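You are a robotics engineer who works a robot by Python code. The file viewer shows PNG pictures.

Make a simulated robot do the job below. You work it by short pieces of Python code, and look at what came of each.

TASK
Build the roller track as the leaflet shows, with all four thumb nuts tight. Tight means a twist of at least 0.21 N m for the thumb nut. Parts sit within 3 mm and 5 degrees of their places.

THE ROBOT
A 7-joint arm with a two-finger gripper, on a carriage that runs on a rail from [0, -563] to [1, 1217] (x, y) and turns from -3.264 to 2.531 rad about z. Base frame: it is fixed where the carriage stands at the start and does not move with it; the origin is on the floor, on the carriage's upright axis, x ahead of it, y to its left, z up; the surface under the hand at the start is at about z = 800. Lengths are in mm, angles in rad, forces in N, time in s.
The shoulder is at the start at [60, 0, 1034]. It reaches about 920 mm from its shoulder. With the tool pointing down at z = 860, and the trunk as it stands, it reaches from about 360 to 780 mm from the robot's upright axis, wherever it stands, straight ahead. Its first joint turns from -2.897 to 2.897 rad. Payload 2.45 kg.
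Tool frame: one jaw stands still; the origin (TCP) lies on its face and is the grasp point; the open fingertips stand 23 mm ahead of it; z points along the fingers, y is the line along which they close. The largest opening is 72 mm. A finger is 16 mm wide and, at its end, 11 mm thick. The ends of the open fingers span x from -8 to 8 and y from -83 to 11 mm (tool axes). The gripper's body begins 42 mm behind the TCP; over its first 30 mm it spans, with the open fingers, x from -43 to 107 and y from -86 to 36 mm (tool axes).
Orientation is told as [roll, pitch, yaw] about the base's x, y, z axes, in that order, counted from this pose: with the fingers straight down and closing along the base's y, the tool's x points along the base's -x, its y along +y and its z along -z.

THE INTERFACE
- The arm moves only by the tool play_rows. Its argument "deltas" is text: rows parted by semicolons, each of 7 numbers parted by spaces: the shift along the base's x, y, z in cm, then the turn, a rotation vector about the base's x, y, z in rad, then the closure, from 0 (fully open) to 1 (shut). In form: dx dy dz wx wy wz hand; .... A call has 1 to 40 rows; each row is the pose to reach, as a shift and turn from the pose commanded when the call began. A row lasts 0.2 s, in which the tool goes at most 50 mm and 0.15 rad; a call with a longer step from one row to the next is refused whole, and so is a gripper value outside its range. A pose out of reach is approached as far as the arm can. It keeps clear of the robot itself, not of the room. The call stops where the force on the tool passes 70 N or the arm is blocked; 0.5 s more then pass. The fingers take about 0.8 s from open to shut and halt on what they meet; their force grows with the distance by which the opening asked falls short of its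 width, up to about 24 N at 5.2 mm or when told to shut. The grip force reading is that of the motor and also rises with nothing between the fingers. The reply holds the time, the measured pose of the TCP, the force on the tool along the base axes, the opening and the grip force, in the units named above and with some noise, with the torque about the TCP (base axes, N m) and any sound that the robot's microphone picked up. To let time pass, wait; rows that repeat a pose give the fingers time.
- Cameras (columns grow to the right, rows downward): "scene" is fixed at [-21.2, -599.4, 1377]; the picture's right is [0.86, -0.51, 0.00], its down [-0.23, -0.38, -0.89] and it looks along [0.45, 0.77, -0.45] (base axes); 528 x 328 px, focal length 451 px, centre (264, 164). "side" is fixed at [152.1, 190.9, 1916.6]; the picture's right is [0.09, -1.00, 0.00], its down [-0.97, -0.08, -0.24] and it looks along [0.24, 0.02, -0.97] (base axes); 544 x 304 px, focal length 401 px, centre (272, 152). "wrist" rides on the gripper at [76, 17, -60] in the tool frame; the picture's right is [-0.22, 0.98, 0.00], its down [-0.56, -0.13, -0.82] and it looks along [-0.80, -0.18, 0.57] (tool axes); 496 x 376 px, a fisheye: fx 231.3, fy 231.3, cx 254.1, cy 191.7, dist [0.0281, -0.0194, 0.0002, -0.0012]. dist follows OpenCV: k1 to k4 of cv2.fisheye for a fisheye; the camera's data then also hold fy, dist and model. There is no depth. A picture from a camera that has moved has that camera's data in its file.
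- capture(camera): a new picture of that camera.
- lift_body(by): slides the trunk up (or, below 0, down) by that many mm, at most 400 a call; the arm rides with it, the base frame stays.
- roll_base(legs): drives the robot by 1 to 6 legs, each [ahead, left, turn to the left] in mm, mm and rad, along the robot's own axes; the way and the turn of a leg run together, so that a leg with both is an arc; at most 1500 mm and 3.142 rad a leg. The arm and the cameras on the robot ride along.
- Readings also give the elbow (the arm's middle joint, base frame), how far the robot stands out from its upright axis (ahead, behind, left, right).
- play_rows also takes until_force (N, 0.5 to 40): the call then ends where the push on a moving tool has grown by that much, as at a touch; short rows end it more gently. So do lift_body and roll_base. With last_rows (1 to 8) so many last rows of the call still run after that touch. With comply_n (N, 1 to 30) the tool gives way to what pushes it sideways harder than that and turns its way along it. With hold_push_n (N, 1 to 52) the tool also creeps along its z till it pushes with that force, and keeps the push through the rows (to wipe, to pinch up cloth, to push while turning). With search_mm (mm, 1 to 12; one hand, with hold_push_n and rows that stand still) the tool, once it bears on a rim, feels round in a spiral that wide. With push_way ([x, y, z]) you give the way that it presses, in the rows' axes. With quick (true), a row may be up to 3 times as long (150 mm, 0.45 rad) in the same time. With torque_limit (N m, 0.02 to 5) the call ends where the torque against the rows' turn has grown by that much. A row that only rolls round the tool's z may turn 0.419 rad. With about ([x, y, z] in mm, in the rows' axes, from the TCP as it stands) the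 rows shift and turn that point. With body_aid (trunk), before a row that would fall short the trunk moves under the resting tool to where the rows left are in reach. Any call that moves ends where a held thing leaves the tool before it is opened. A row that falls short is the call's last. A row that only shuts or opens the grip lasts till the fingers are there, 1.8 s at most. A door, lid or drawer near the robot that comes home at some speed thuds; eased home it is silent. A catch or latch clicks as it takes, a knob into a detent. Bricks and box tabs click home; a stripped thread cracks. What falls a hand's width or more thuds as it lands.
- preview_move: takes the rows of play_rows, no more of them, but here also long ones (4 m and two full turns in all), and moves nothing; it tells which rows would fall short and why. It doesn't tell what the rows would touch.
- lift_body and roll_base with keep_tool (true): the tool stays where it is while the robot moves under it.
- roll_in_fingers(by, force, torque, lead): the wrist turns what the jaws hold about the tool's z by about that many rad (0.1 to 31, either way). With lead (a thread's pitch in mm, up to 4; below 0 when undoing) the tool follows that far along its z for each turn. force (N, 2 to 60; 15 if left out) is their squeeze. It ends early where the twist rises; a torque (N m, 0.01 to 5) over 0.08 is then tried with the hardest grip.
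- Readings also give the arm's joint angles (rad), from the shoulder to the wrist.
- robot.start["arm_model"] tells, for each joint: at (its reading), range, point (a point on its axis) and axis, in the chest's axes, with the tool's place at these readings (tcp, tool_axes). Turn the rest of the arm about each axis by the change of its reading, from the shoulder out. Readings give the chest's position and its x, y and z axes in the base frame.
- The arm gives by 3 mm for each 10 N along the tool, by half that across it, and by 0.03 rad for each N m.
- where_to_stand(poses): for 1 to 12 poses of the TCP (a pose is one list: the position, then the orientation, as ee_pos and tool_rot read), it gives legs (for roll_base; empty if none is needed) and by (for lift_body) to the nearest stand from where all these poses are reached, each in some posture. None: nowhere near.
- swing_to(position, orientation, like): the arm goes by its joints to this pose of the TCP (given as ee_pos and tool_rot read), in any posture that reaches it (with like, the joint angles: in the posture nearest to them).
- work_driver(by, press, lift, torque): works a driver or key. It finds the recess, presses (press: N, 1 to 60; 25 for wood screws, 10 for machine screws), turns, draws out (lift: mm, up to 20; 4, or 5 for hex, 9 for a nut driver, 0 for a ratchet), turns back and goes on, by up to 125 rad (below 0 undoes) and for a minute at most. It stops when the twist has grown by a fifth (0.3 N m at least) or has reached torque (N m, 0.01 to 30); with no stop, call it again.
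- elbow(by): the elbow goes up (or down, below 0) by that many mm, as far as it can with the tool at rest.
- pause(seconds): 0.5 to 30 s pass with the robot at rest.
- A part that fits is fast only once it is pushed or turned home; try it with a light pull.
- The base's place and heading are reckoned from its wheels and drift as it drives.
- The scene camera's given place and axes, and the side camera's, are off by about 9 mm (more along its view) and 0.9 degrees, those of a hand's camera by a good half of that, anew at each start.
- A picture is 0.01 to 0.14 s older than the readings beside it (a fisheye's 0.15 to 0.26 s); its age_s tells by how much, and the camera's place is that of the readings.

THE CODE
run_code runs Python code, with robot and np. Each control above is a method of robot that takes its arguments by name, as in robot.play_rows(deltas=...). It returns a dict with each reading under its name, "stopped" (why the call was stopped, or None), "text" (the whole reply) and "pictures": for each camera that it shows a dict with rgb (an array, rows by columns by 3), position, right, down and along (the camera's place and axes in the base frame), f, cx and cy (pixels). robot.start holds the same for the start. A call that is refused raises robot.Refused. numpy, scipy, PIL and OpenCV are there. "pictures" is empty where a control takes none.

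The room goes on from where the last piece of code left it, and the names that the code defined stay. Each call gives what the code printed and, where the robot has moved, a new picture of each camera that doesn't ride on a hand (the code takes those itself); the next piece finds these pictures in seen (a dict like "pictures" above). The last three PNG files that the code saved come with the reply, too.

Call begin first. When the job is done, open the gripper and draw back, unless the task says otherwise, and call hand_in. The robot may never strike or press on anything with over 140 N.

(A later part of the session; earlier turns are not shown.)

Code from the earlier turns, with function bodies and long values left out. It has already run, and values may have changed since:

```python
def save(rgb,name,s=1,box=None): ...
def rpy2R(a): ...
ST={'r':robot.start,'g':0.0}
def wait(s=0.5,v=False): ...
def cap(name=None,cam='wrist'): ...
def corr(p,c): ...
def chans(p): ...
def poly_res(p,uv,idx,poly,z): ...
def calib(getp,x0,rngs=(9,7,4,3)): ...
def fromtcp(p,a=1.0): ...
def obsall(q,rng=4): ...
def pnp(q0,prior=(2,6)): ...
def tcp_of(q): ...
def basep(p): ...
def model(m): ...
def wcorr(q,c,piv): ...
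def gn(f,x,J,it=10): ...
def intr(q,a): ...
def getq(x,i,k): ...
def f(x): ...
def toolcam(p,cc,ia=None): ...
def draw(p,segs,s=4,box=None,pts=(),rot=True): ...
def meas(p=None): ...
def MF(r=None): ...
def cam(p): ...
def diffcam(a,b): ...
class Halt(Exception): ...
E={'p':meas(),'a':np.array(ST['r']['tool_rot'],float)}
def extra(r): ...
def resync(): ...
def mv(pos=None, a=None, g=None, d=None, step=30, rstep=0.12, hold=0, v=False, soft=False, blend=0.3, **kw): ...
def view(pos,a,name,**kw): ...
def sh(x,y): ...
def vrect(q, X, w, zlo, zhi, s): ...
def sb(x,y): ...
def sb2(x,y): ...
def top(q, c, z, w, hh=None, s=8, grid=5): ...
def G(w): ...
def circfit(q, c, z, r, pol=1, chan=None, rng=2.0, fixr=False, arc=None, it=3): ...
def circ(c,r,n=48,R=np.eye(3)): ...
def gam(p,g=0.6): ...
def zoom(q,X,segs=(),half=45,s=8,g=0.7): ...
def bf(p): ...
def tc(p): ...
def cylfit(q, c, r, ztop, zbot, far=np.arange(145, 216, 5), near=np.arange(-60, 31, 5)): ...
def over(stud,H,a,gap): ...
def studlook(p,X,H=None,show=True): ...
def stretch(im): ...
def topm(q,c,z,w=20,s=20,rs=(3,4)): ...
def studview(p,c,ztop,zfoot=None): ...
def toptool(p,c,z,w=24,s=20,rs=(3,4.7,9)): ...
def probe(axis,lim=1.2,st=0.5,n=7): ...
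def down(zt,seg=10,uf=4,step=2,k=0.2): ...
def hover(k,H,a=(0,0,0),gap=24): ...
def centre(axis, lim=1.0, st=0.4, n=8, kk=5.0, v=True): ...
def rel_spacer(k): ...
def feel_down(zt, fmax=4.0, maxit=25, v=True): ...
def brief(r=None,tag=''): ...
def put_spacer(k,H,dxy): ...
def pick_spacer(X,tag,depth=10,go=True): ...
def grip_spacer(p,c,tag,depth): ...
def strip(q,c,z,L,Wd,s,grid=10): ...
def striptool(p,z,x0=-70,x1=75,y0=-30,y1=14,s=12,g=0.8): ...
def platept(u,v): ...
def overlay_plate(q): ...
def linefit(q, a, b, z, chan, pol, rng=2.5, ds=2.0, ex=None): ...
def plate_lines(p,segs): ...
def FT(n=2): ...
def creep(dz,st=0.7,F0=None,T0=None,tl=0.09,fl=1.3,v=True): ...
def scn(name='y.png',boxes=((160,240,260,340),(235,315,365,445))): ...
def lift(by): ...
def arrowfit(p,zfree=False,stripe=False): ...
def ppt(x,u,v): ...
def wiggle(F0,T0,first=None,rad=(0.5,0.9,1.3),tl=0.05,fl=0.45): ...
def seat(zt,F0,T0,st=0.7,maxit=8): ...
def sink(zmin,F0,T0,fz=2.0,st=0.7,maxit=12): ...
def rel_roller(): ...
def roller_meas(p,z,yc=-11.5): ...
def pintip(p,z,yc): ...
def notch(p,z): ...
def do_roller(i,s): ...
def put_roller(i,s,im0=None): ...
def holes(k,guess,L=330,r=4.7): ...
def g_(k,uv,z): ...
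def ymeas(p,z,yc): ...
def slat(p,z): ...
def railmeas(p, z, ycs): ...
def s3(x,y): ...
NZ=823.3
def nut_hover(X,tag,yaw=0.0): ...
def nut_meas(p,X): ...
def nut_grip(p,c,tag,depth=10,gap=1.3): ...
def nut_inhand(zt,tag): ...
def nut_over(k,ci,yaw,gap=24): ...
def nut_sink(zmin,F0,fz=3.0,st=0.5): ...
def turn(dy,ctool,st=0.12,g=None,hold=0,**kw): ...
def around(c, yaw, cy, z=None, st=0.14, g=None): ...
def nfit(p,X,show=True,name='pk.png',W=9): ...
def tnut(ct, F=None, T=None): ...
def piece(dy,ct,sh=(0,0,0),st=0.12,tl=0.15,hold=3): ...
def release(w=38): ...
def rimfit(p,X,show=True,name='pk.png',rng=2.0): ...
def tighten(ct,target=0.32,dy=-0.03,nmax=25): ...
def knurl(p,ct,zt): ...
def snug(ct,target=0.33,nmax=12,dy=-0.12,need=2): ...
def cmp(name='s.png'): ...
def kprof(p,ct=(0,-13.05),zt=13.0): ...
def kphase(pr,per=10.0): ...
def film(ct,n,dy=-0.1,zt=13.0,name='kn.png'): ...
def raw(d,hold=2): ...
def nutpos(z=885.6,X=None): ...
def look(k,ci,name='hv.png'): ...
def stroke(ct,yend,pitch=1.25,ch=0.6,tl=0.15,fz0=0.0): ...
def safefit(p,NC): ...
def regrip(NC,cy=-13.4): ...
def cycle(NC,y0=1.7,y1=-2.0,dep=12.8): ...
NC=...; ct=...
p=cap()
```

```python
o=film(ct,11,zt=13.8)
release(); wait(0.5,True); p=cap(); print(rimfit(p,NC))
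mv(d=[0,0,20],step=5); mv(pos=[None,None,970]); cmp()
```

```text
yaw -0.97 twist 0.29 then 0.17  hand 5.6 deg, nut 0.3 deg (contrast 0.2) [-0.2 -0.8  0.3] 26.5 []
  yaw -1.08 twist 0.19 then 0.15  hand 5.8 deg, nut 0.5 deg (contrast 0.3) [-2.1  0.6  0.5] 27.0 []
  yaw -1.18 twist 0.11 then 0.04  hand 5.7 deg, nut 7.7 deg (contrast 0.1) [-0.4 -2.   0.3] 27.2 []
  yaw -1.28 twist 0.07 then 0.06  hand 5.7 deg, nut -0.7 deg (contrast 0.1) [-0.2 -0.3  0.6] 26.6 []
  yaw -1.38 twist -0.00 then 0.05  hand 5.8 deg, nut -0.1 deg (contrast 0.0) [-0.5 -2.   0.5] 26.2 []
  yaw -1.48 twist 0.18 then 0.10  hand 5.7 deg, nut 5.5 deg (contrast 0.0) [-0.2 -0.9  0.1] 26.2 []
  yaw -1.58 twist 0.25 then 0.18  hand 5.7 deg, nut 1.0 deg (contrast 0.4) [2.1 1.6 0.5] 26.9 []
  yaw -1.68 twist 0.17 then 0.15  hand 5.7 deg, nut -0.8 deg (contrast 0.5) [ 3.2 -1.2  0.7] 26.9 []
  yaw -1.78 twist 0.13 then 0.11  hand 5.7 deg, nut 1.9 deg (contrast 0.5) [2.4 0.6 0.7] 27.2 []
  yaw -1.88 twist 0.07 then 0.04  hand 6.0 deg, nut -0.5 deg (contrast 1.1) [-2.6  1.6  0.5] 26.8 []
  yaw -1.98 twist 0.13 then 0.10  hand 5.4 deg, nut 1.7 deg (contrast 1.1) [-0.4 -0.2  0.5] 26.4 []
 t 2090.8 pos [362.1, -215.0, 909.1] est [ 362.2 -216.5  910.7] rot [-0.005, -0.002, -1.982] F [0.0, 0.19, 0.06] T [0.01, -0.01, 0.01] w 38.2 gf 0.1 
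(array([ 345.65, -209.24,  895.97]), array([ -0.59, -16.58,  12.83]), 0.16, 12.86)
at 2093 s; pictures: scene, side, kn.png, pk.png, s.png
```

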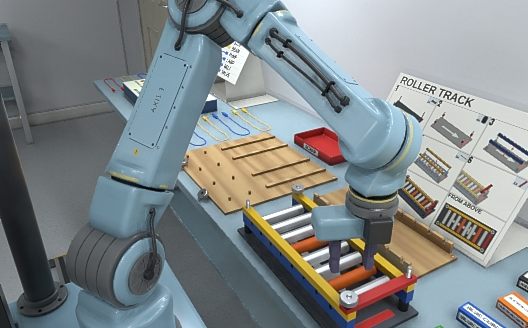

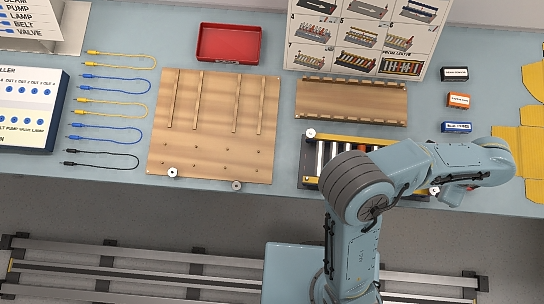

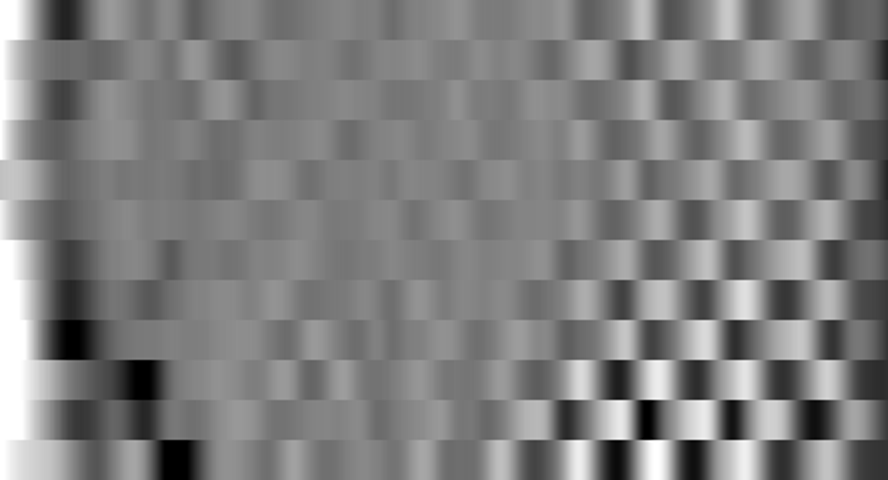

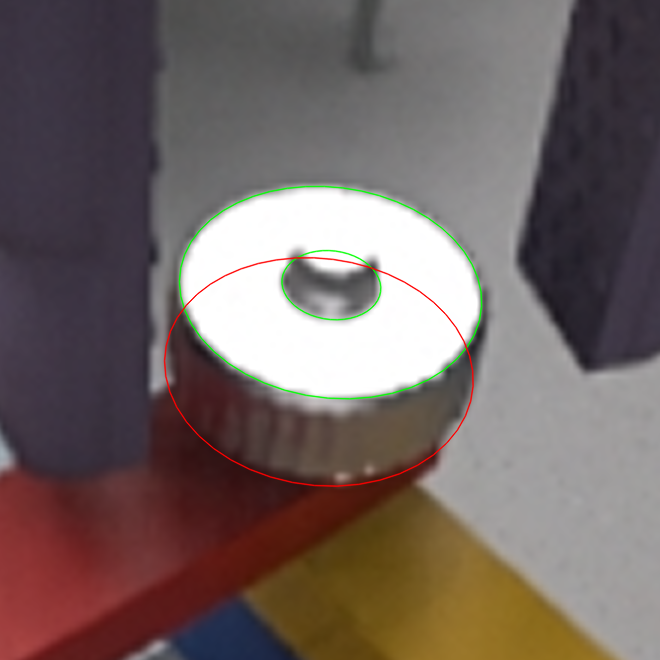

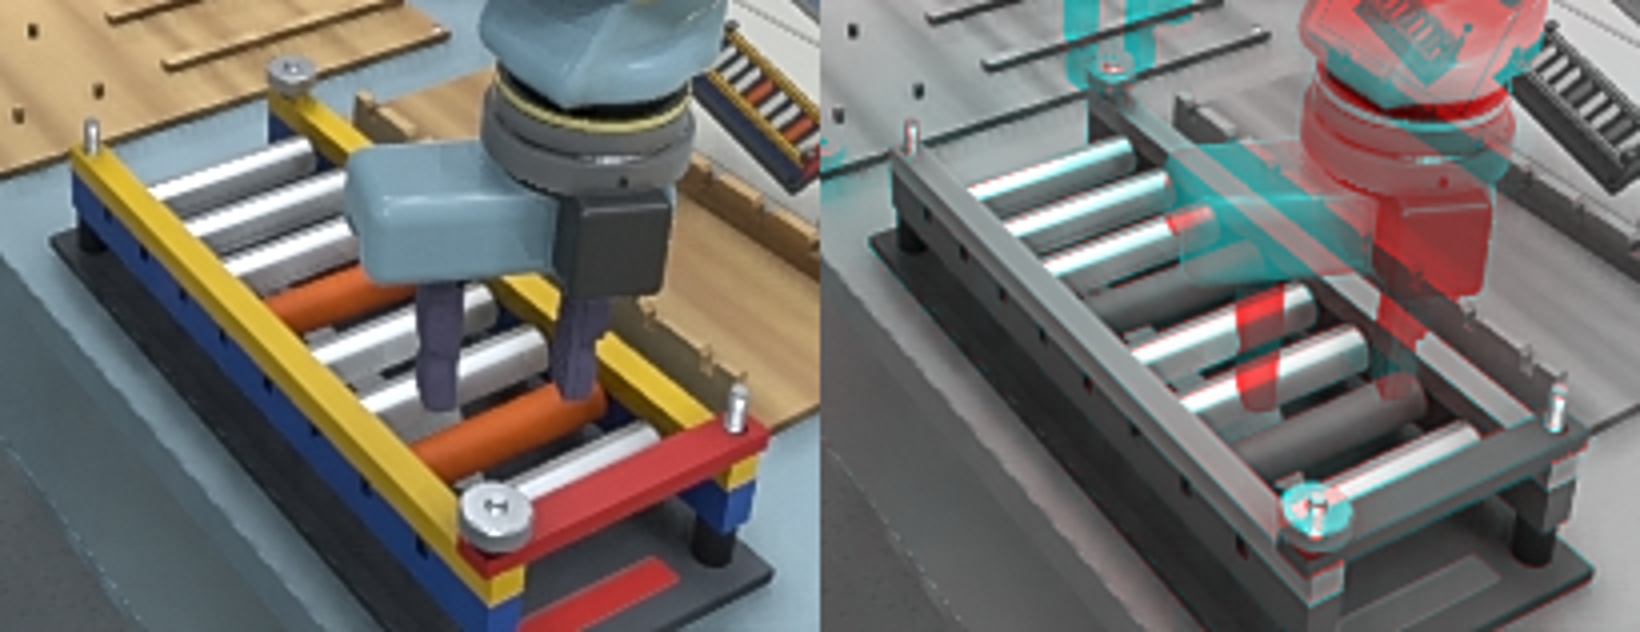

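```python
mv([400,-150,970],[0,0,0]); mv([420,200,970]); mv([360,480,930])
p,c,r_=nut_hover([347.8,492.4,NZ],'n1'); brief(); print(bf(p)[0]); save(p['rgb'],'w.png',2)
```

```text
[348.21 490.6  823.3 ] 4.278695014104645 0.054037204411439 [348.04 490.62 823.3 ] 12.984817392845887 0.11697056056183897
 t 2105.2 pos [348.8, 506.9, 858.5] est [348.1 508.  858.2] rot [0.0, -0.003, 0.0] F [-0.31, -0.11, 0.35] T [-0.02, -0.03, 0.0] w 38.2 gf 0.0 
[347.78 506.91 858.29]
at 2105 s; pictures: scene, side, pk.png, w.png
```

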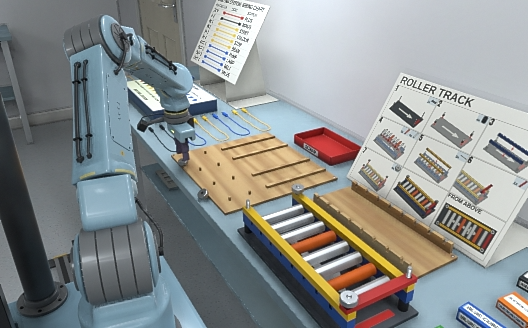

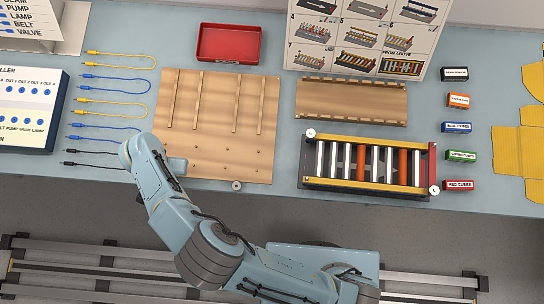

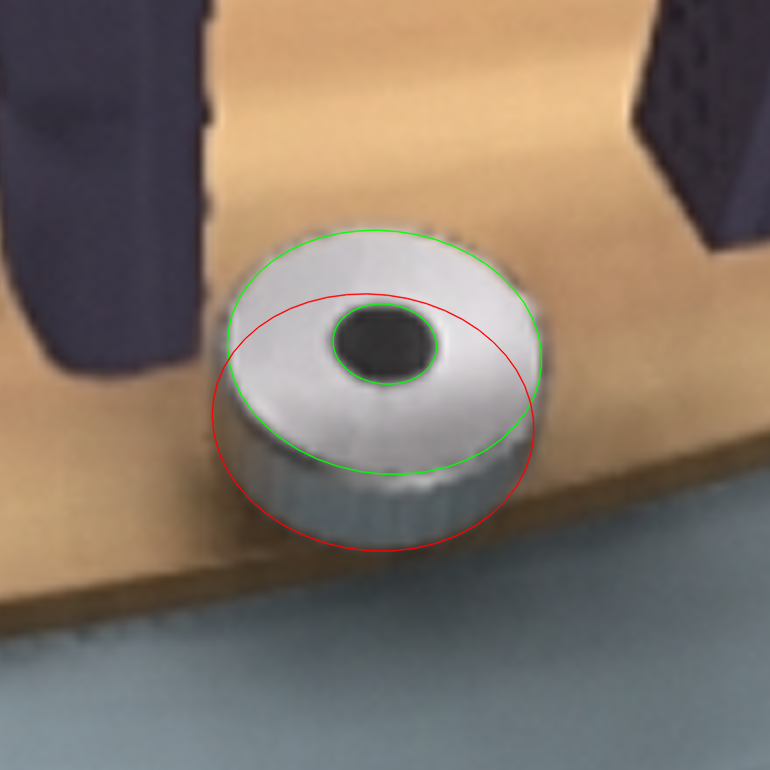

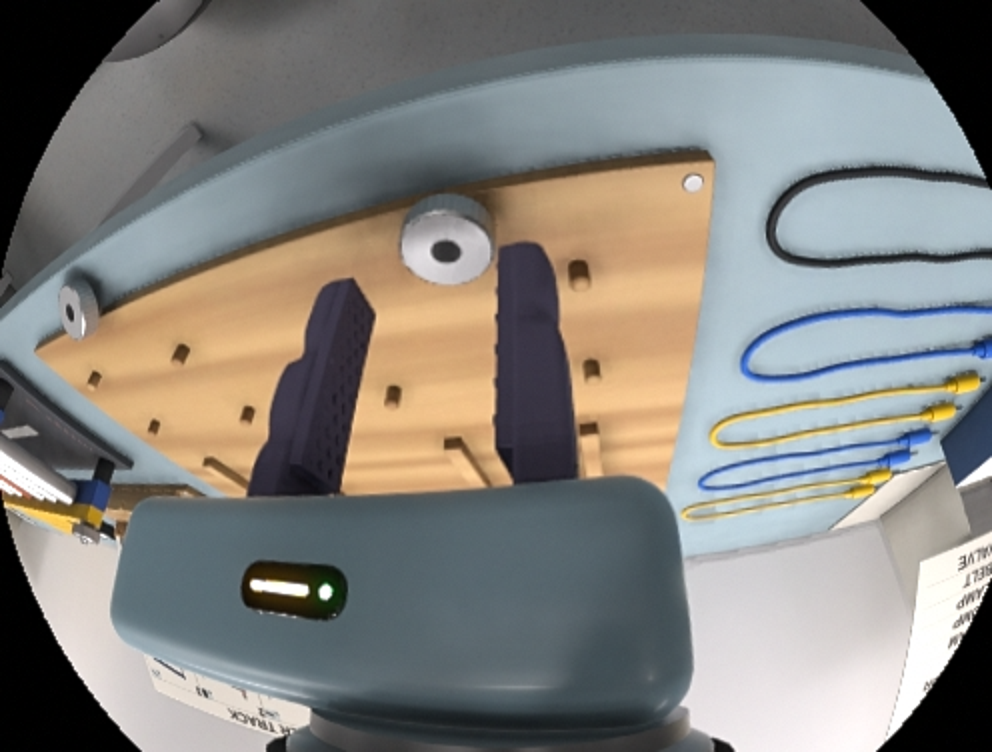

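```python
ci=nut_grip(p,c,'n1',depth=10,gap=1.7); print(ci)
```

```text
t 2109.0 pos [349.1, 506.5, 837.6] est [348.5 507.4 836.2] rot [0.0, -0.003, 0.0] F [0.14, 0.04, 0.01] T [0.0, 0.02, 0.0] w 26.7 gf 23.8 
 t 2111.8 pos [348.0, 507.8, 883.9] est [348.3 507.5 884.3] rot [0.0, -0.003, 0.0] F [-0.44, -0.22, -0.71] T [-0.02, -0.03, -0.01] w 26.7 gf 24.0 
in hand [ -0.35 -13.25  13.32] 4.3154015852252305 0.07355235435048701 [  1.07 -13.06  13.32] 13.302680678019472 0.13062659710276492
[ -0.35 -13.25  13.32]
at 2112 s; pictures: scene, side, pk.png
```

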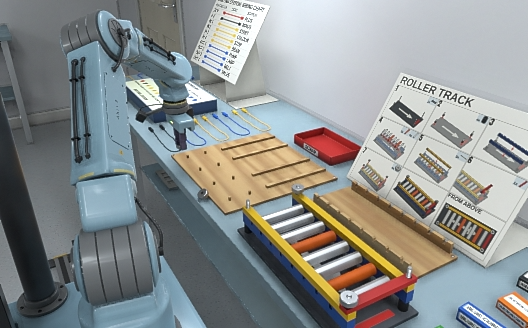

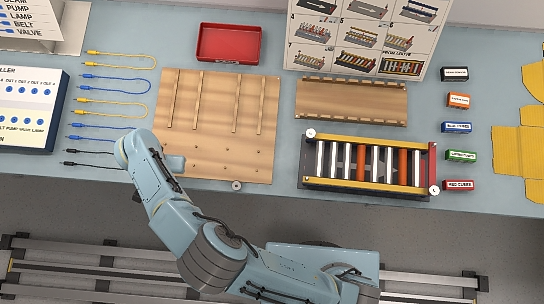

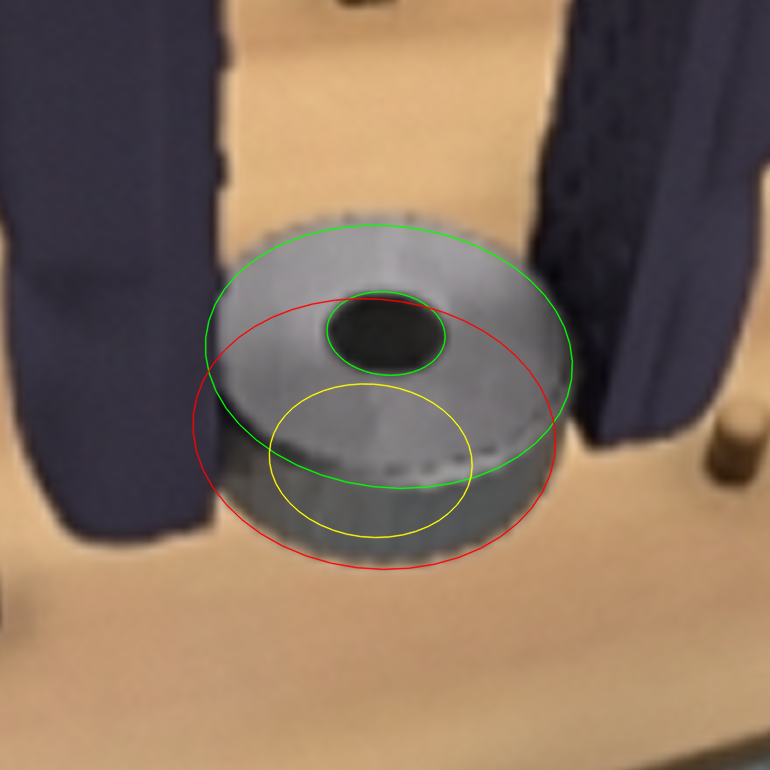

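```python
mv(pos=[None,None,970]); mv([430,200,970]); hb=nut_over('FR',ci,1.3)
```

```text
t 2121.4 pos [457.4, -208.7, 950.7] est [ 456.7 -208.5  950.4] rot [-0.004, 0.0, 1.301] F [-0.3, 0.1, -0.5] T [-0.03, 0.0, 0.01] w 26.7 gf 23.3 
[0.012, 0.394, -0.607, 1.906, -0.01, 1.079, -2.344]
held [ 470.21 -211.72  922.46]
at 2122 s; pictures: scene, side, hv.png
```

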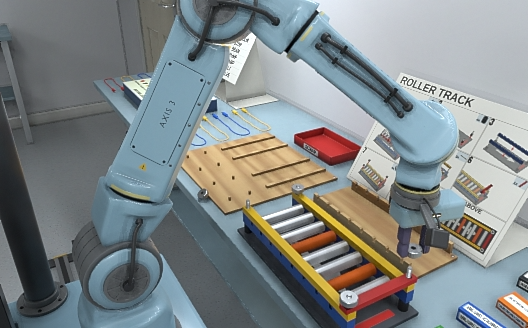

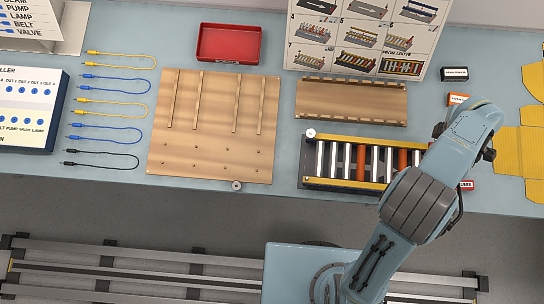

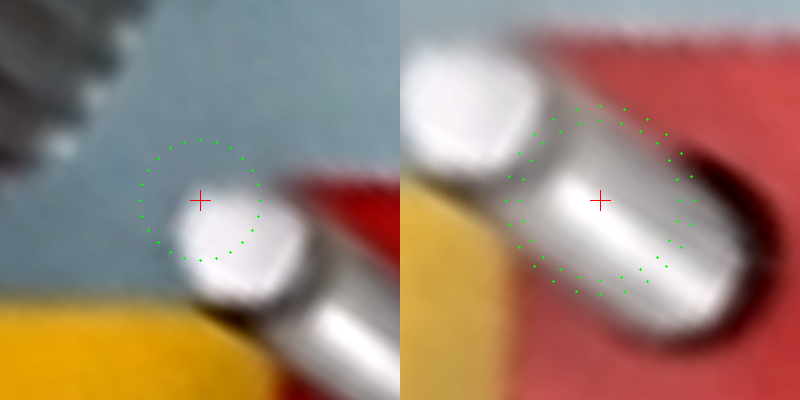

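```python
mv(d=[-2.1,-2.0,-3],step=3,hold=2,blend=0); hb=look('FR',ci); F0,T0=FT(3); print(F0,T0)
```

```text
held [ 468.34 -213.75  920.  ]
[-0.01  0.08 -0.4 ] [ 0.02  0.02 -0.  ]
at 2125 s; pictures: scene, side, hv.png
```

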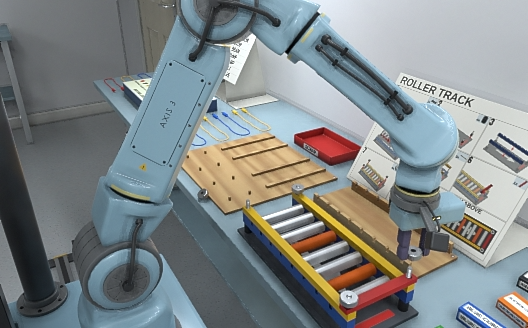

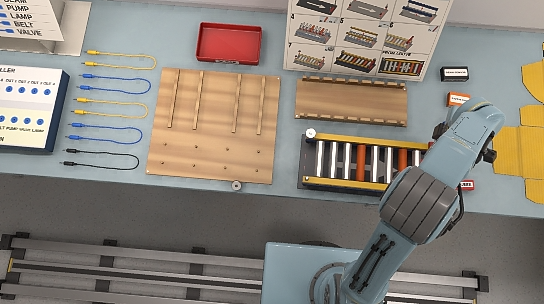

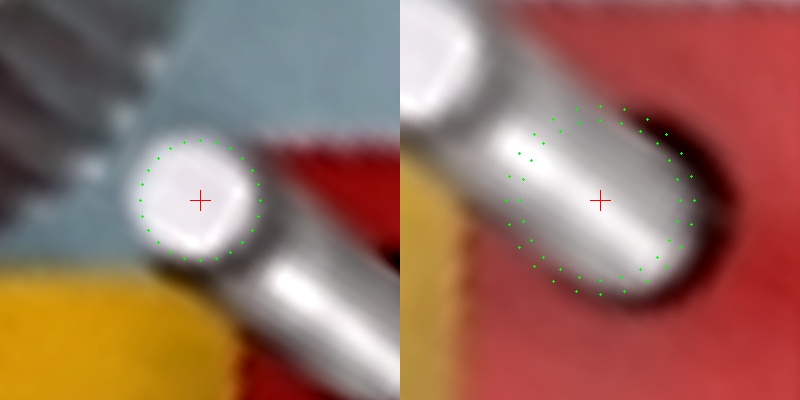

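```python
mv(d=[0,0.2,-18],step=4,hold=2,blend=0,v=True)
ok=nut_sink(908,F0); print(ok); brief()
p=cap('fr1'); save(zoom(tc(p),ci+[0,0,5],[],55,7,1.0),'pk.png')
```

```text
t 2126.2 pos [455.7, -210.6, 929.1] est [ 454.6 -210.3  929.4] rot [-0.004, 0.0, 1.301] F [0.39, -0.4, -0.31] T [-0.03, 0.0, -0.01] w 26.7 gf 23.8 
   z 926.4 [ 454.6 -210.3] [0.63 1.21 1.4 ]
   z 926.4 [ 454.8 -210. ] [0.57 0.92 0.3 ]
   z 926.4 [ 454.9 -209.9] [ 1.12 -0.39 -0.27]
   z 916.4 [ 455.1 -209.9] [1.67 1.4  0.31]
   z 916.4 [ 455.4 -209.7] [ 0.55  0.52 -0.22]
   z 914.9 [ 455.4 -209.7] [-1.38  1.65 -1.42]
   z 914.4 [ 455.1 -209.3] [ 0.43 -0.99 -0.21]
   z 913.4 [ 455.2 -209.5] [-0.28  0.11  2.99]
   z 912.9 [ 455.2 -209.5] [ 0.21 -0.13  2.83]
   z 912.4 [ 455.2 -209.5] [ 0.39 -0.17  2.7 ]
   z 911.9 [ 455.2 -209.5] [-0.4  -0.19  5.59]
True
 t 2172.4 pos [455.8, -210.6, 914.2] est [ 455.2 -209.5  911.9] rot [-0.005, -0.001, 1.301] F [-0.41, -0.11, 5.19] T [-0.01, -0.02, -0.03] w 26.7 gf 24.0
at 2172 s; pictures: scene, side, pk.png
```

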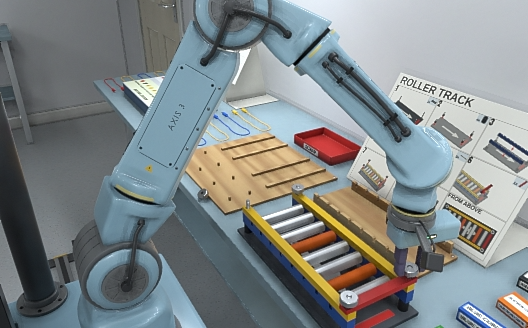

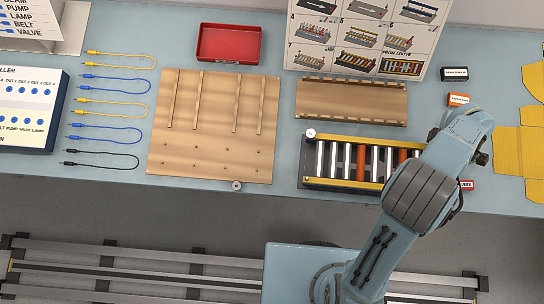

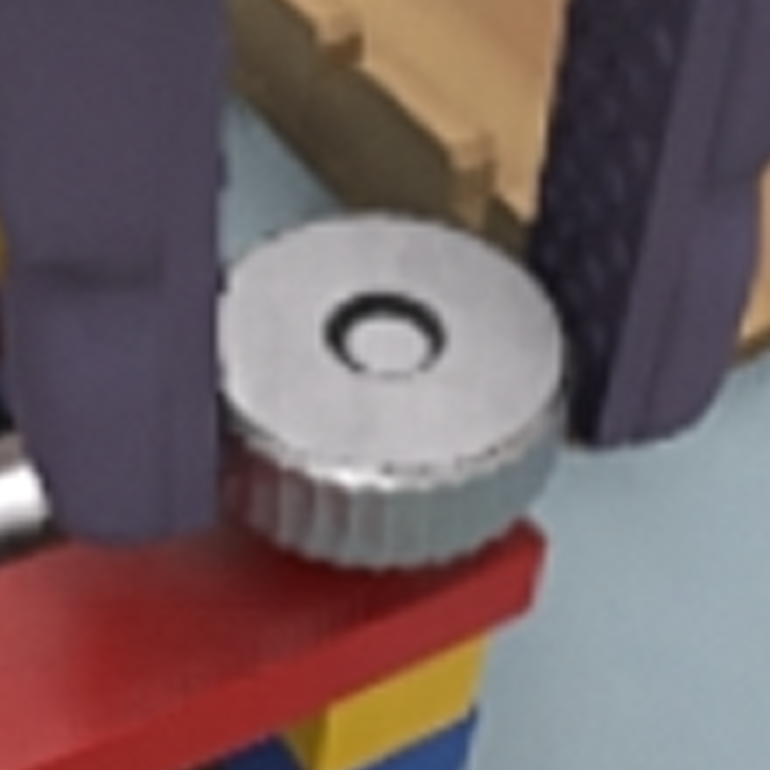

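```python
ct=np.array([-0.1,-13.1,13.3]); E['p'][2]+=0.8
done=stroke(ct,-2.4,fz0=2.5)
wait(0.5); p=cap(); t,R=bf(p); X=t+R@ct; print(X,nfit(p,X,W=4),rimfit(p,X)); print(ST['r']['stands out'])
```

```text
yaw 0.70 z 914.2 [ 0.98 -0.1   2.25] twist -0.009 w 26.7 j7 -1.85
  yaw 0.10 z 912.9 [ 1.88 -1.59  6.36] twist 0.018 w 26.7 j7 -1.374
  yaw -0.49 z 911.8 [ 0.85 -0.35  3.66] twist -0.022 w 26.7 j7 -0.923
  yaw -1.10 z 912.9 [ 3.18 -0.67  3.02] twist 0.063 w 26.7 j7 -0.487
  yaw -1.70 z 912.8 [ 0.76 -0.4  -0.2 ] twist -0.024 w 26.7 j7 -0.065
  yaw -2.30 z 912.8 [-0.28 -0.4   2.59] twist 0.014 w 26.7 j7 0.368
  yaw -2.40 z 912.0 [-1.34 -1.58  3.25] twist -0.017 w 26.7 j7 0.44
[ 468.13 -213.7   898.73] (array([ 468.08, -213.84,  898.73]), array([ -0.23, -13.03,  13.3 ]), 0.09, -1.05) (array([ 467.85, -213.87,  898.73]), array([ -0.42, -13.17,  13.3 ]), 0.09, 13.04)
[576.0, 228.0, 1427.0, 773.0]
at 2185 s; pictures: scene, side, pk.png
```

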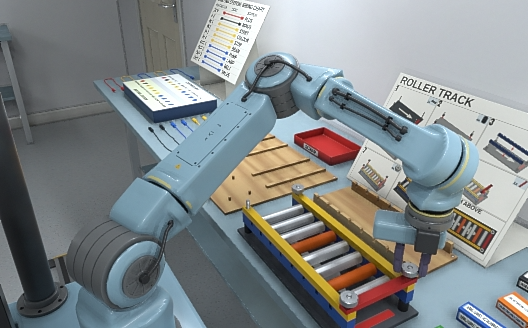

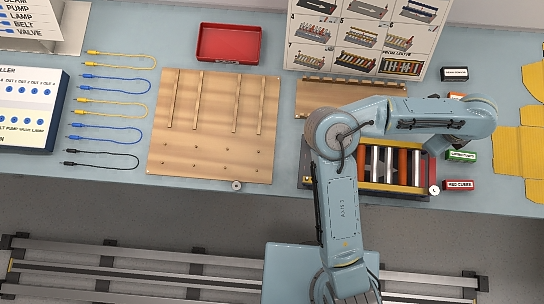

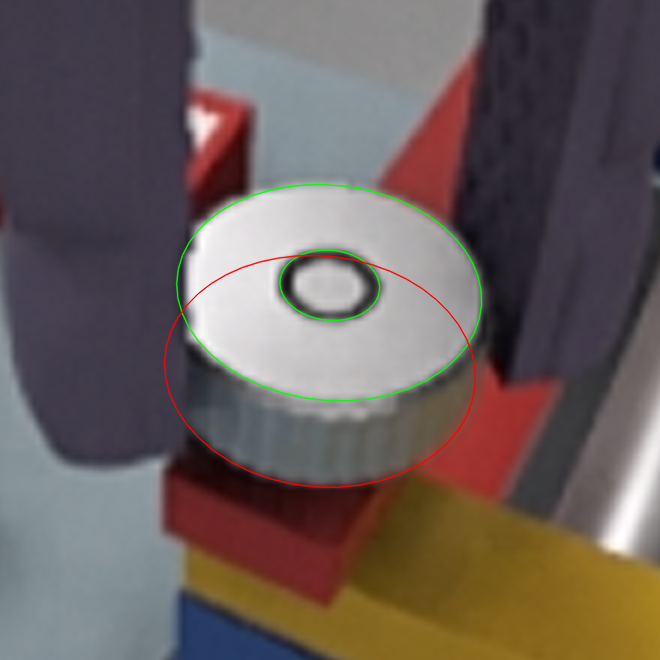

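```python
NC=np.array([468.5,-213.3,899.5])
for k in range(4):
    done,NC,ct=cycle(NC,1.2,-2.5); print('=====',NC)
    if done: break
```

```text
free [ 467.26 -213.73  899.5 ] [ -0.92 -17.4   12.63] 0.14 13.15 [ 0.15 -0.33 -0.21]
 t 2193.6 pos [452.3, -206.4, 912.9] est [ 450.6 -206.8  912.3] rot [-0.001, 0.0, 1.202] F [-0.29, 0.0, -0.15] T [0.0, 0.01, 0.0] w 37.6 gf 0.0 
Traceback (most recent call last):
  File "code151", line 3, in <module>
    done,NC,ct=cycle(NC,1.2,-2.5); print('=====',NC)
               ~~~~~^^^^^^^^^^^^^
  File "code141", line 15, in cycle
    around(0.5*(c+NC),y0,-18.5,z=NC[2]+dep); c2,ct=regrip(0.5*(c+NC))
                                                   ~~~~~~^^^^^^^^^^^^
  File "code141", line 6, in regrip
    wait(0.5); p=cap(); c,ct,e,sc=safefit(p,NC); print('nut',c,ct,e,sc)
                                  ~~~~~~~^^^^^^
  File "code141", line 3, in safefit
    if not (e<0.5 and 12.3<sc<13.9 and np.linalg.norm(c-NC)<3.0): raise Halt('fit %s %s %s %s'%(c,NC,e,sc))
                                                                  ^^^^^^^^^^^^^^^^^^^^^^^^^^^^^^^^^^^^^^^^^
Halt: fit [ 467.31 -212.85  899.5 ] [ 467.88 -213.51  899.5 ] 0.55 13.98
at 2194 s; pictures: scene, side, pk.png
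```

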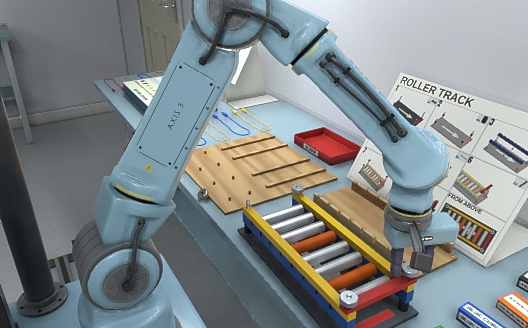

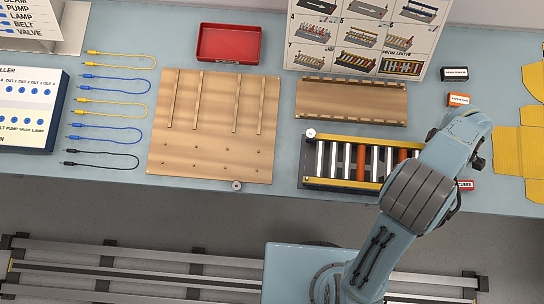

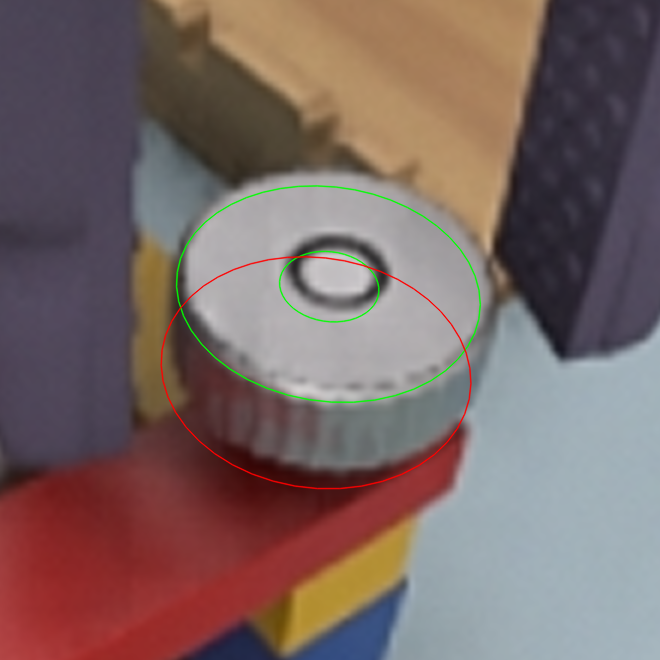

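```python
def safefit(p,NC):
    t,R=bf(p); cs=[np.array(NC,float)]; ws=[0.6]; info=[]
    try:
        c,ct,e,sc=nfit(p,NC,W=4,show=False); info+=['hole',np.round(c[:2],1),e,sc]
        if e<0.2 and sc<-0.3 and np.linalg.norm(c-NC)<3: cs.append(c); ws.append(1.5 if sc<-0.55 else 0.6)
    except Exception as ex: info+=['hole failed']
    c,ct,e,sc=rimfit(p,NC,show=False); info+=['rim',np.round(c[:2],1),e,sc]
    if e<0.5 and 12.3<sc<13.9 and np.linalg.norm(c-NC)<3: cs.append(c); ws.append(1.0 if e<0.22 and abs(sc-13)<0.25 else 0.3)
    if len(cs)==1: print('   no usable fit',info); safefit.miss+=1
    c=np.average(cs,0,ws); q=cam(p)
    save(zoom(q,c-[0,0,5],[(circ(c,4.25),(0,255,0)),(circ(c,13.0),(0,255,0)),(circ(c-[0,0,10],14),(255,0,0))],55,6,1.0),'pk.png')
    if safefit.miss>2: safefit.miss=0; raise Halt('fit')
    return c,R.T@(c-t),len(cs)-1,''
safefit.miss=0
def regrip(NC,cy=-13.4):
    wait(0.5); p=cap(); c,ct,e,sc=safefit(p,NC); print('nut',c,ct,e,sc)
    R=rpy2R(E['a']); mv(d=R@np.array([ct[0]*0.7,ct[1]-cy,0]),hold=3,blend=0,step=3)
    mv(g=1,hold=5,blend=0); wait(0.5); p=cap(); c,ct,e,sc=safefit(p,c); print('gripped',c,ct,e,sc,MF(),ST['r']['gripper_width'])
    assert 25.5<ST['r']['gripper_width']<28
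    ct[1]=-13.0; ct[0]=np.clip(ct[0],-2,2)*0.7
    return c,ct
def cycle(NC,y0=1.7,y1=-2.0,dep=12.8,skip=False):
    c=NC
    if not skip:
        release(); wait(0.5); p=cap(); c,ct,e,sc=safefit(p,NC); print('free',c,ct,e,sc,MF())
        E['p']=0.5*(E['p']+meas(p))
        around(c,y0,-18.5,z=NC[2]+dep)
    c2,ct=regrip(0.5*(c+NC))
    done=stroke(ct,y1); N2=(c+c2+2*NC)/4-[0,0,(y0-E['a'][2])*0.19]
    wait(0.5); p=cap(); c3,ct3,e,sc=safefit(p,N2); print(done,c3,ct3,e,sc)
    return done,N2,ct
NC=np.array([468.3,-213.0,899.7])
for k in range(4):
    done,NC,ct=cycle(NC,1.2,-2.5,skip=(k==0)); print('=====',NC)
    if done: break
```

```text
nut [ 468.66 -212.38  899.7 ] [  0.06 -18.59  12.9 ] 2 
gripped [ 468.88 -212.34  899.7 ] [  0.16 -12.98  11.78] 2  [ 0.33 -0.23 -0.42] 27.1
  yaw 0.60 z 912.8 [ 0.57 -0.57  0.31] twist -0.012 w 27.1 j7 -1.765
  yaw -0.00 z 910.9 [1.4  2.29 2.53] twist 0.002 w 27.1 j7 -1.292
  yaw -0.60 z 910.6 [0.89 0.09 0.05] twist -0.059 w 27.1 j7 -0.853
  yaw -1.20 z 911.2 [0.26 1.58 0.26] twist 0.028 w 27.1 j7 -0.419
  yaw -1.80 z 911.1 [1.94 0.86 0.42] twist -0.013 w 27.1 j7 -0.002
  yaw -2.40 z 911.6 [ 1.87 -0.28 -0.14] twist 0.016 w 27.1 j7 0.435
  yaw -2.50 z 911.3 [ 0.33 -0.8   0.28] twist -0.013 w 27.1 j7 0.51
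False [ 467.99 -214.11  899.  ] [  0.06 -13.44  12.19] 2 
===== [ 468.45 -212.83  899.  ]
free [ 468.51 -213.77  899.  ] [ -0.14 -17.89  11.49] 2  [-0.03  0.29  0.39]
 t 2221.1 pos [451.0, -206.1, 912.3] est [ 451.3 -207.1  911.8] rot [-0.002, 0.005, 1.199] F [0.12, 0.02, -0.04] T [0.0, 0.0, -0.03] w 37.8 gf 0.1 
nut [ 468.05 -212.91  899.  ] [  0.58 -17.97  13.24] 2 
gripped [ 468.04 -213.88  899.  ] [  0.02 -12.79  13.09] 2  [ 1.52 -0.54  0.27] 26.7
  yaw 0.60 z 912.1 [0.69 1.19 3.04] twist 0.034 w 26.7 j7 -1.777
  yaw -0.00 z 911.9 [0.13 1.89 2.89] twist -0.012 w 26.7 j7 -1.304
  yaw -0.60 z 912.3 [2.03 3.19 0.42] twist 0.032 w 26.7 j7 -0.862
  yaw -1.20 z 912.8 [-0.23 -1.36  0.03] twist -0.005 w 26.7 j7 -0.421
  yaw -1.80 z 912.5 [ 3.39 -1.33 -0.03] twist 0.033 w 26.7 j7 0.012
  yaw -2.40 z 913.1 [ 2.93 -1.71  0.35] twist 0.003 w 26.7 j7 0.443
  yaw -2.50 z 911.9 [-0.35  0.67 -0.01] twist -0.018 w 26.7 j7 0.515
False [ 468.18 -214.13  898.29] [  0.09 -13.16  13.43] 2 
===== [ 468.36 -213.33  898.29]
free [ 467.83 -213.62  898.29] [  0.23 -17.63  13.54] 2  [-0.24 -0.25 -0.08]
 t 2248.1 pos [450.5, -206.1, 912.7] est [ 450.6 -206.9  911.1] rot [0.0, 0.002, 1.204] F [0.09, 0.01, 0.09] T [-0.01, -0.01, 0.01] w 37.4 gf 0.1 
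nut [ 468.2  -213.04  898.29] [  0.09 -18.59  13.21] 2 
gripped [ 468.79 -212.74  898.29] [ -0.76 -13.09  12.55] 2  [ 1.84 -1.09  0.26] 26.7
  yaw 0.60 z 910.4 [-2.96 -0.24  0.14] twist 0.033 w 26.5 j7 -1.768
  yaw -0.00 z 910.8 [ 2.34 -0.08  0.04] twist 0.060 w 26.5 j7 -1.292
  yaw -0.60 z 911.4 [-2.68 -1.87  0.08] twist -0.023 w 26.5 j7 -0.859
  yaw -1.20 z 909.5 [ 2.49 -1.52  0.16] twist 0.049 w 26.5 j7 -0.429
  yaw -1.80 z 910.7 [-1.    0.37 -0.33] twist 0.012 w 26.5 j7 0.005
  yaw -2.40 z 910.7 [-0.97 -0.4  -0.02] twist -0.013 w 26.5 j7 0.44
  yaw -2.50 z 911.3 [-2.03  1.05 -0.03] twist -0.032 w 26.5 j7 0.513
False [ 467.61 -213.73  897.59] [ -1.03 -13.23  13.29] 2 
===== [ 468.34 -213.25  897.59]
free [ 467.22 -214.06  897.59] [ -0.87 -17.46  13.11] 2  [ 0.19 -0.11  0.28]
 t 2276.0 pos [451.3, -206.9, 909.9] est [ 450.  -207.4  910.4] rot [0.005, 0.002, 1.201] F [0.46, 0.09, 0.11] T [-0.02, 0.01, 0.02] w 38.1 gf 0.1 
nut [ 468.31 -213.32  897.59] [ -0.02 -18.23  12.61] 1 
gripped [ 468.11 -212.96  897.59] [  0.16 -13.01  12.81] 2  [ 1.84 -0.79  0.19] 26.5
  yaw 0.60 z 910.2 [-0.13  0.84  0.03] twist -0.035 w 26.5 j7 -1.782
  yaw -0.00 z 911.3 [0.61 2.11 0.1 ] twist 0.002 w 26.5 j7 -1.307
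  yaw -0.60 z 910.6 [1.56 2.59 0.55] twist 0.033 w 26.5 j7 -0.86
  yaw -1.20 z 910.4 [ 1.95 -0.37  0.22] twist 0.047 w 26.5 j7 -0.424
  yaw -1.80 z 910.4 [-1.33 -0.25  0.08] twist 0.023 w 26.5 j7 0.01
  yaw -2.40 z 910.1 [-0.99 -0.38  0.35] twist 0.007 w 26.5 j7 0.431
  yaw -2.50 z 910.6 [ 2.2  -1.    0.06] twist 0.015 w 26.5 j7 0.51
False [ 468.07 -213.71  896.89] [ -0.84 -13.33  13.87] 2 
===== [ 468.   -213.38  896.89]
at 2294 s; pictures: scene, side, pk.png
```

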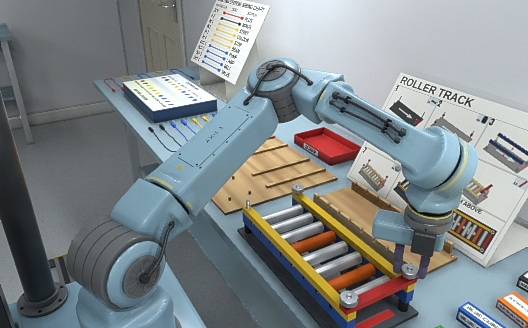

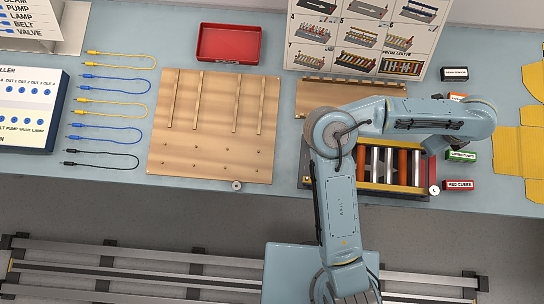

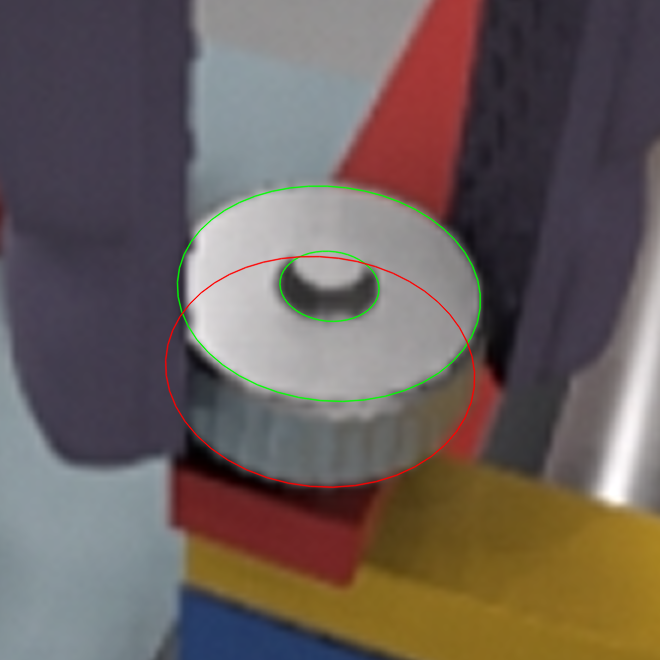

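```python
NC[2]+=0.3
for k in range(4):
    done,NC,ct=cycle(NC,1.2,-2.5); print('=====',NC)
    if done: break
print(done,E)
```

```text
free [ 467.48 -213.48  897.19] [  0.84 -16.59  12.91] 2  [-0.07  0.13 -0.16]
 t 2304.6 pos [451.2, -206.6, 910.1] est [ 450.2 -206.8  910. ] rot [0.005, 0.005, 1.197] F [-0.04, 0.45, 0.17] T [-0.01, -0.04, 0.0] w 38.4 gf 0.1 
nut [ 467.96 -213.12  897.19] [  0.6  -18.04  12.44] 1 
gripped [ 467.92 -213.82  897.19] [ -0.14 -12.19  11.85] 1  [ 0.91  0.01 -0.35] 26.5
  yaw 0.60 z 909.7 [-2.67  0.5   0.13] twist -0.015 w 26.5 j7 -1.77
  yaw 0.00 z 910.5 [ 3.81 -2.    0.1 ] twist 0.021 w 26.5 j7 -1.302
  yaw -0.60 z 908.4 [-0.88  0.86  0.41] twist -0.034 w 26.5 j7 -0.869
  yaw -1.20 z 909.7 [-0.99 -0.37 -0.19] twist -0.040 w 26.5 j7 -0.433
  yaw -1.80 z 909.0 [-1.81  1.66  0.17] twist 0.016 w 26.5 j7 0.0
  yaw -2.41 z 909.1 [ 2.61 -1.99  0.23] twist -0.013 w 26.5 j7 0.438
  yaw -2.50 z 908.7 [ 2.63 -0.93 -0.09] twist 0.050 w 26.5 j7 0.508
False [ 468.44 -213.71  896.49] [ -0.23 -13.45  11.81] 1 
===== [ 467.85 -213.52  896.49]
free [ 467.51 -213.66  896.49] [ -0.64 -17.64  13.25] 1  [ 0.25 -0.04  0.18]
 t 2331.2 pos [451.6, -207.2, 907.9] est [ 450.3 -207.   909.3] rot [0.004, 0.0, 1.2] F [0.12, 0.06, -0.09] T [0.01, 0.02, 0.02] w 38.3 gf 0.1 
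nut [ 467.54 -213.44  896.49] [  0.3  -18.05  11.52] 1 
gripped [ 467.5  -213.36  896.49] [ -0.08 -12.83  11.82] 1  [ 1.93 -0.59 -0.09] 26.3
  yaw 0.60 z 908.1 [ 0.97 -0.71 -0.12] twist -0.045 w 26.3 j7 -1.787
  yaw -0.00 z 907.6 [1.58 3.72 0.08] twist 0.069 w 26.3 j7 -1.297
  yaw -0.60 z 908.6 [-0.84  0.59 -0.41] twist -0.067 w 26.3 j7 -0.874
  yaw -1.20 z 908.1 [-2.57  1.42 -0.42] twist 0.079 w 26.3 j7 -0.433
  yaw -1.80 z 907.4 [1.67 1.29 0.22] twist 0.051 w 26.3 j7 -0.002
   STOP stopped in row 5: the torque grew by the amount asked; the commanded pose is now the measured one ['stopped in row 5: the torque grew by the amount asked; the commanded pose is now the measured one']
  yaw -2.23 z 908.3 [ 0.9 -0.2  0.9] twist -0.055 w 26.3 j7 0.309
True [ 468.18 -213.33  895.83] [ -0.29 -12.7   11.93] 2 
===== [ 467.68 -213.51  895.83]
True {'p': array([ 478.39, -220.95,  907.83]), 'a': array([ 0.  ,  0.  , -2.23])}
at 2351 s; pictures: scene, side, pk.png
```

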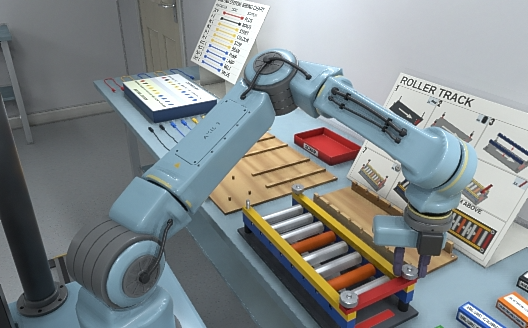

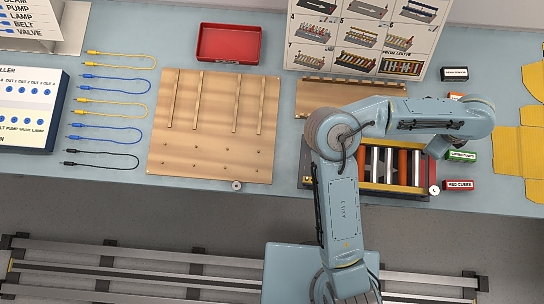

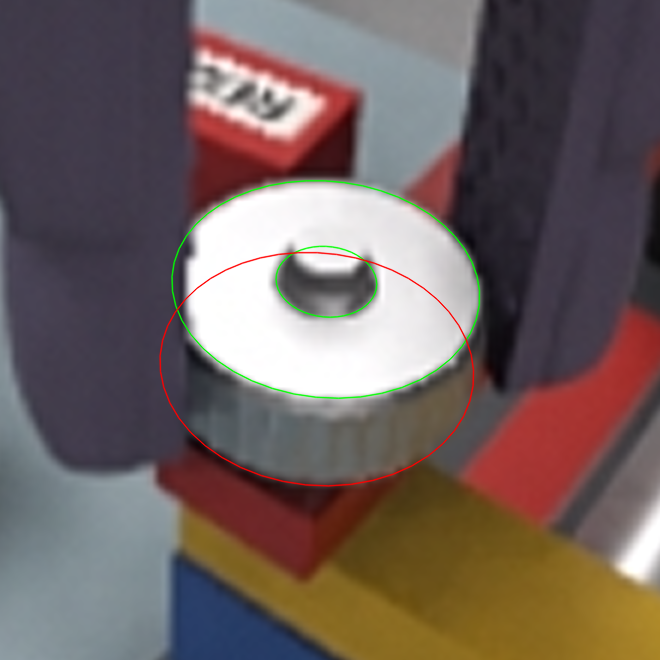

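```python
def reset(NC,y0=1.2,dep=12.3):
    E['a']=np.array([0,0,E['a'][2]])
    release(); wait(0.5); p=cap(); c,ct,e,sc=safefit(p,NC); E['p']=0.5*(E['p']+meas(p))
    around(c,y0,-18.5,z=NC[2]+dep); c2,ct=regrip(0.5*(c+NC)); return c2,ct
c2,ct=reset(NC)
o=film(ct,26,zt=float(np.clip(ct[2],11.5,14)))
p=cap(); print(rimfit(p,NC),MF())
```

```text
t 2359.2 pos [452.1, -207.6, 907.2] est [ 450.9 -206.6  908.1] rot [0.009, 0.005, 1.201] F [-0.31, 0.2, 0.04] T [-0.02, 0.02, 0.0] w 38.3 gf 0.1 
nut [ 467.84 -213.54  895.83] [  0.67 -17.34  11.07] 1 
gripped [ 467.92 -213.64  895.83] [  0.99 -12.38  10.59] 1  [-2.15  1.14 -0.06] 27.0
  yaw 1.11 twist 0.12 then 0.08  hand 5.7 deg, nut 4.0 deg (contrast 3.1) [ 2.6 -1.3  0.4] 27.0 []
  yaw 1.01 twist 0.18 then 0.07  hand 5.6 deg, nut 5.6 deg (contrast 4.0) [0.5 0.6 2.7] 27.0 []
  yaw 0.91 twist 0.08 then 0.04  hand 5.9 deg, nut 0.9 deg (contrast 4.3) [ 0.1 -1.2 -0.2] 27.0 []
  yaw 0.80 twist -0.00 then -0.03  hand 6.0 deg, nut 0.0 deg (contrast 4.0) [ 1.6 -0.9  0. ] 27.0 []
  yaw 0.70 twist 0.16 then 0.08  hand 5.6 deg, nut 2.0 deg (contrast 4.0) [-1.6  1.4  0.1] 26.5 []
  yaw 0.60 twist 0.18 then 0.10  hand 5.9 deg, nut 4.9 deg (contrast 4.4) [ 0.7 -1.4 -0.3] 26.5 []
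  yaw 0.50 twist 0.03 then 0.02  hand 5.7 deg, nut 5.6 deg (contrast 4.2) [ 1.4  2.7 -2.8] 26.5 []
  yaw 0.40 twist 0.16 then 0.09  hand 5.6 deg, nut 5.1 deg (contrast 3.7) [ 0.5  1.2 -0.3] 26.5 []
  yaw 0.31 twist 0.18 then 0.10  hand 5.6 deg, nut 5.1 deg (contrast 3.1) [-0.3  2.1 -3.3] 26.5 []
  yaw 0.21 twist 0.24 then 0.15  hand 5.7 deg, nut 5.6 deg (contrast 2.2) [-1.   3.2 -0.2] 26.5 []
  yaw 0.11 twist 0.18 then 0.05  hand 5.7 deg, nut 5.7 deg (contrast 1.1) [ 1.   3.2 -0.3] 26.5 []
  yaw 0.01 twist 0.24 then 0.12  hand 5.8 deg, nut 6.0 deg (contrast 0.2) [-0.5  2.6 -0.2] 26.5 []
  yaw -0.09 twist 0.22 then 0.12  hand 5.6 deg, nut -0.2 deg (contrast 0.2) [1.6 0.6 0.1] 26.5 []
  yaw -0.19 twist 0.27 then 0.10  hand 5.5 deg, nut 4.9 deg (contrast 0.5) [-0.3  2.2 -0.3] 26.5 []
  yaw -0.29 twist 0.31 then 0.11  hand 5.8 deg, nut 5.0 deg (contrast 1.6) [-0.5  0.7 -0.4] 26.5 []
  yaw -0.40 twist 0.22 then 0.15  hand 6.0 deg, nut 6.0 deg (contrast 1.7) [-0.6  1.1 -0.2] 26.5 []
  yaw -0.49 twist 0.27 then 0.16  hand 5.4 deg, nut 5.3 deg (contrast 1.9) [-0.1 -0.7 -0.2] 26.5 []
  yaw -0.59 twist 0.25 then 0.16  hand 6.0 deg, nut 5.7 deg (contrast 1.9) [ 2.5 -0.9  0. ] 26.5 []
  yaw -0.69 twist 0.24 then 0.15  hand 5.5 deg, nut 1.1 deg (contrast 2.1) [0.6 1.1 0.1] 26.5 []
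  yaw -0.79 twist 0.20 then 0.13  hand 5.6 deg, nut -0.0 deg (contrast 2.1) [ 0.1  2.7 -0.3] 26.8 []
  yaw -0.89 twist 0.10 then 0.07  hand 6.0 deg, nut 0.3 deg (contrast 1.9) [1.  2.1 0.3] 27.3 []
  yaw -1.00 twist -0.01 then -0.00  hand 6.0 deg, nut 1.1 deg (contrast 1.9) [-0.9 -1.8  2.2] 26.4 []
  yaw -1.09 twist 0.20 then 0.11  hand 5.5 deg, nut 1.7 deg (contrast 1.1) [-1.8 -1.   3.2] 26.4 []
  yaw -1.19 twist 0.30 then 0.19  hand 5.7 deg, nut -0.1 deg (contrast 1.1) [-0.4 -0.3 -0.1] 26.4 []
  yaw -1.29 twist 0.22 then 0.07  hand 5.6 deg, nut -0.3 deg (contrast 1.4) [-0.4  2.  -0.1] 26.8 []
  yaw -1.40 twist 0.16 then 0.09  hand 5.9 deg, nut 0.8 deg (contrast 0.9) [1.8 1.4 0.2] 27.1 []
(array([ 468.08, -212.94,  895.83]), array([ -0.41, -12.95,  12.29]), 0.55, 12.42) [1.83 1.45 0.24]
at 2392 s; pictures: scene, side, kn.png, pk.png
```

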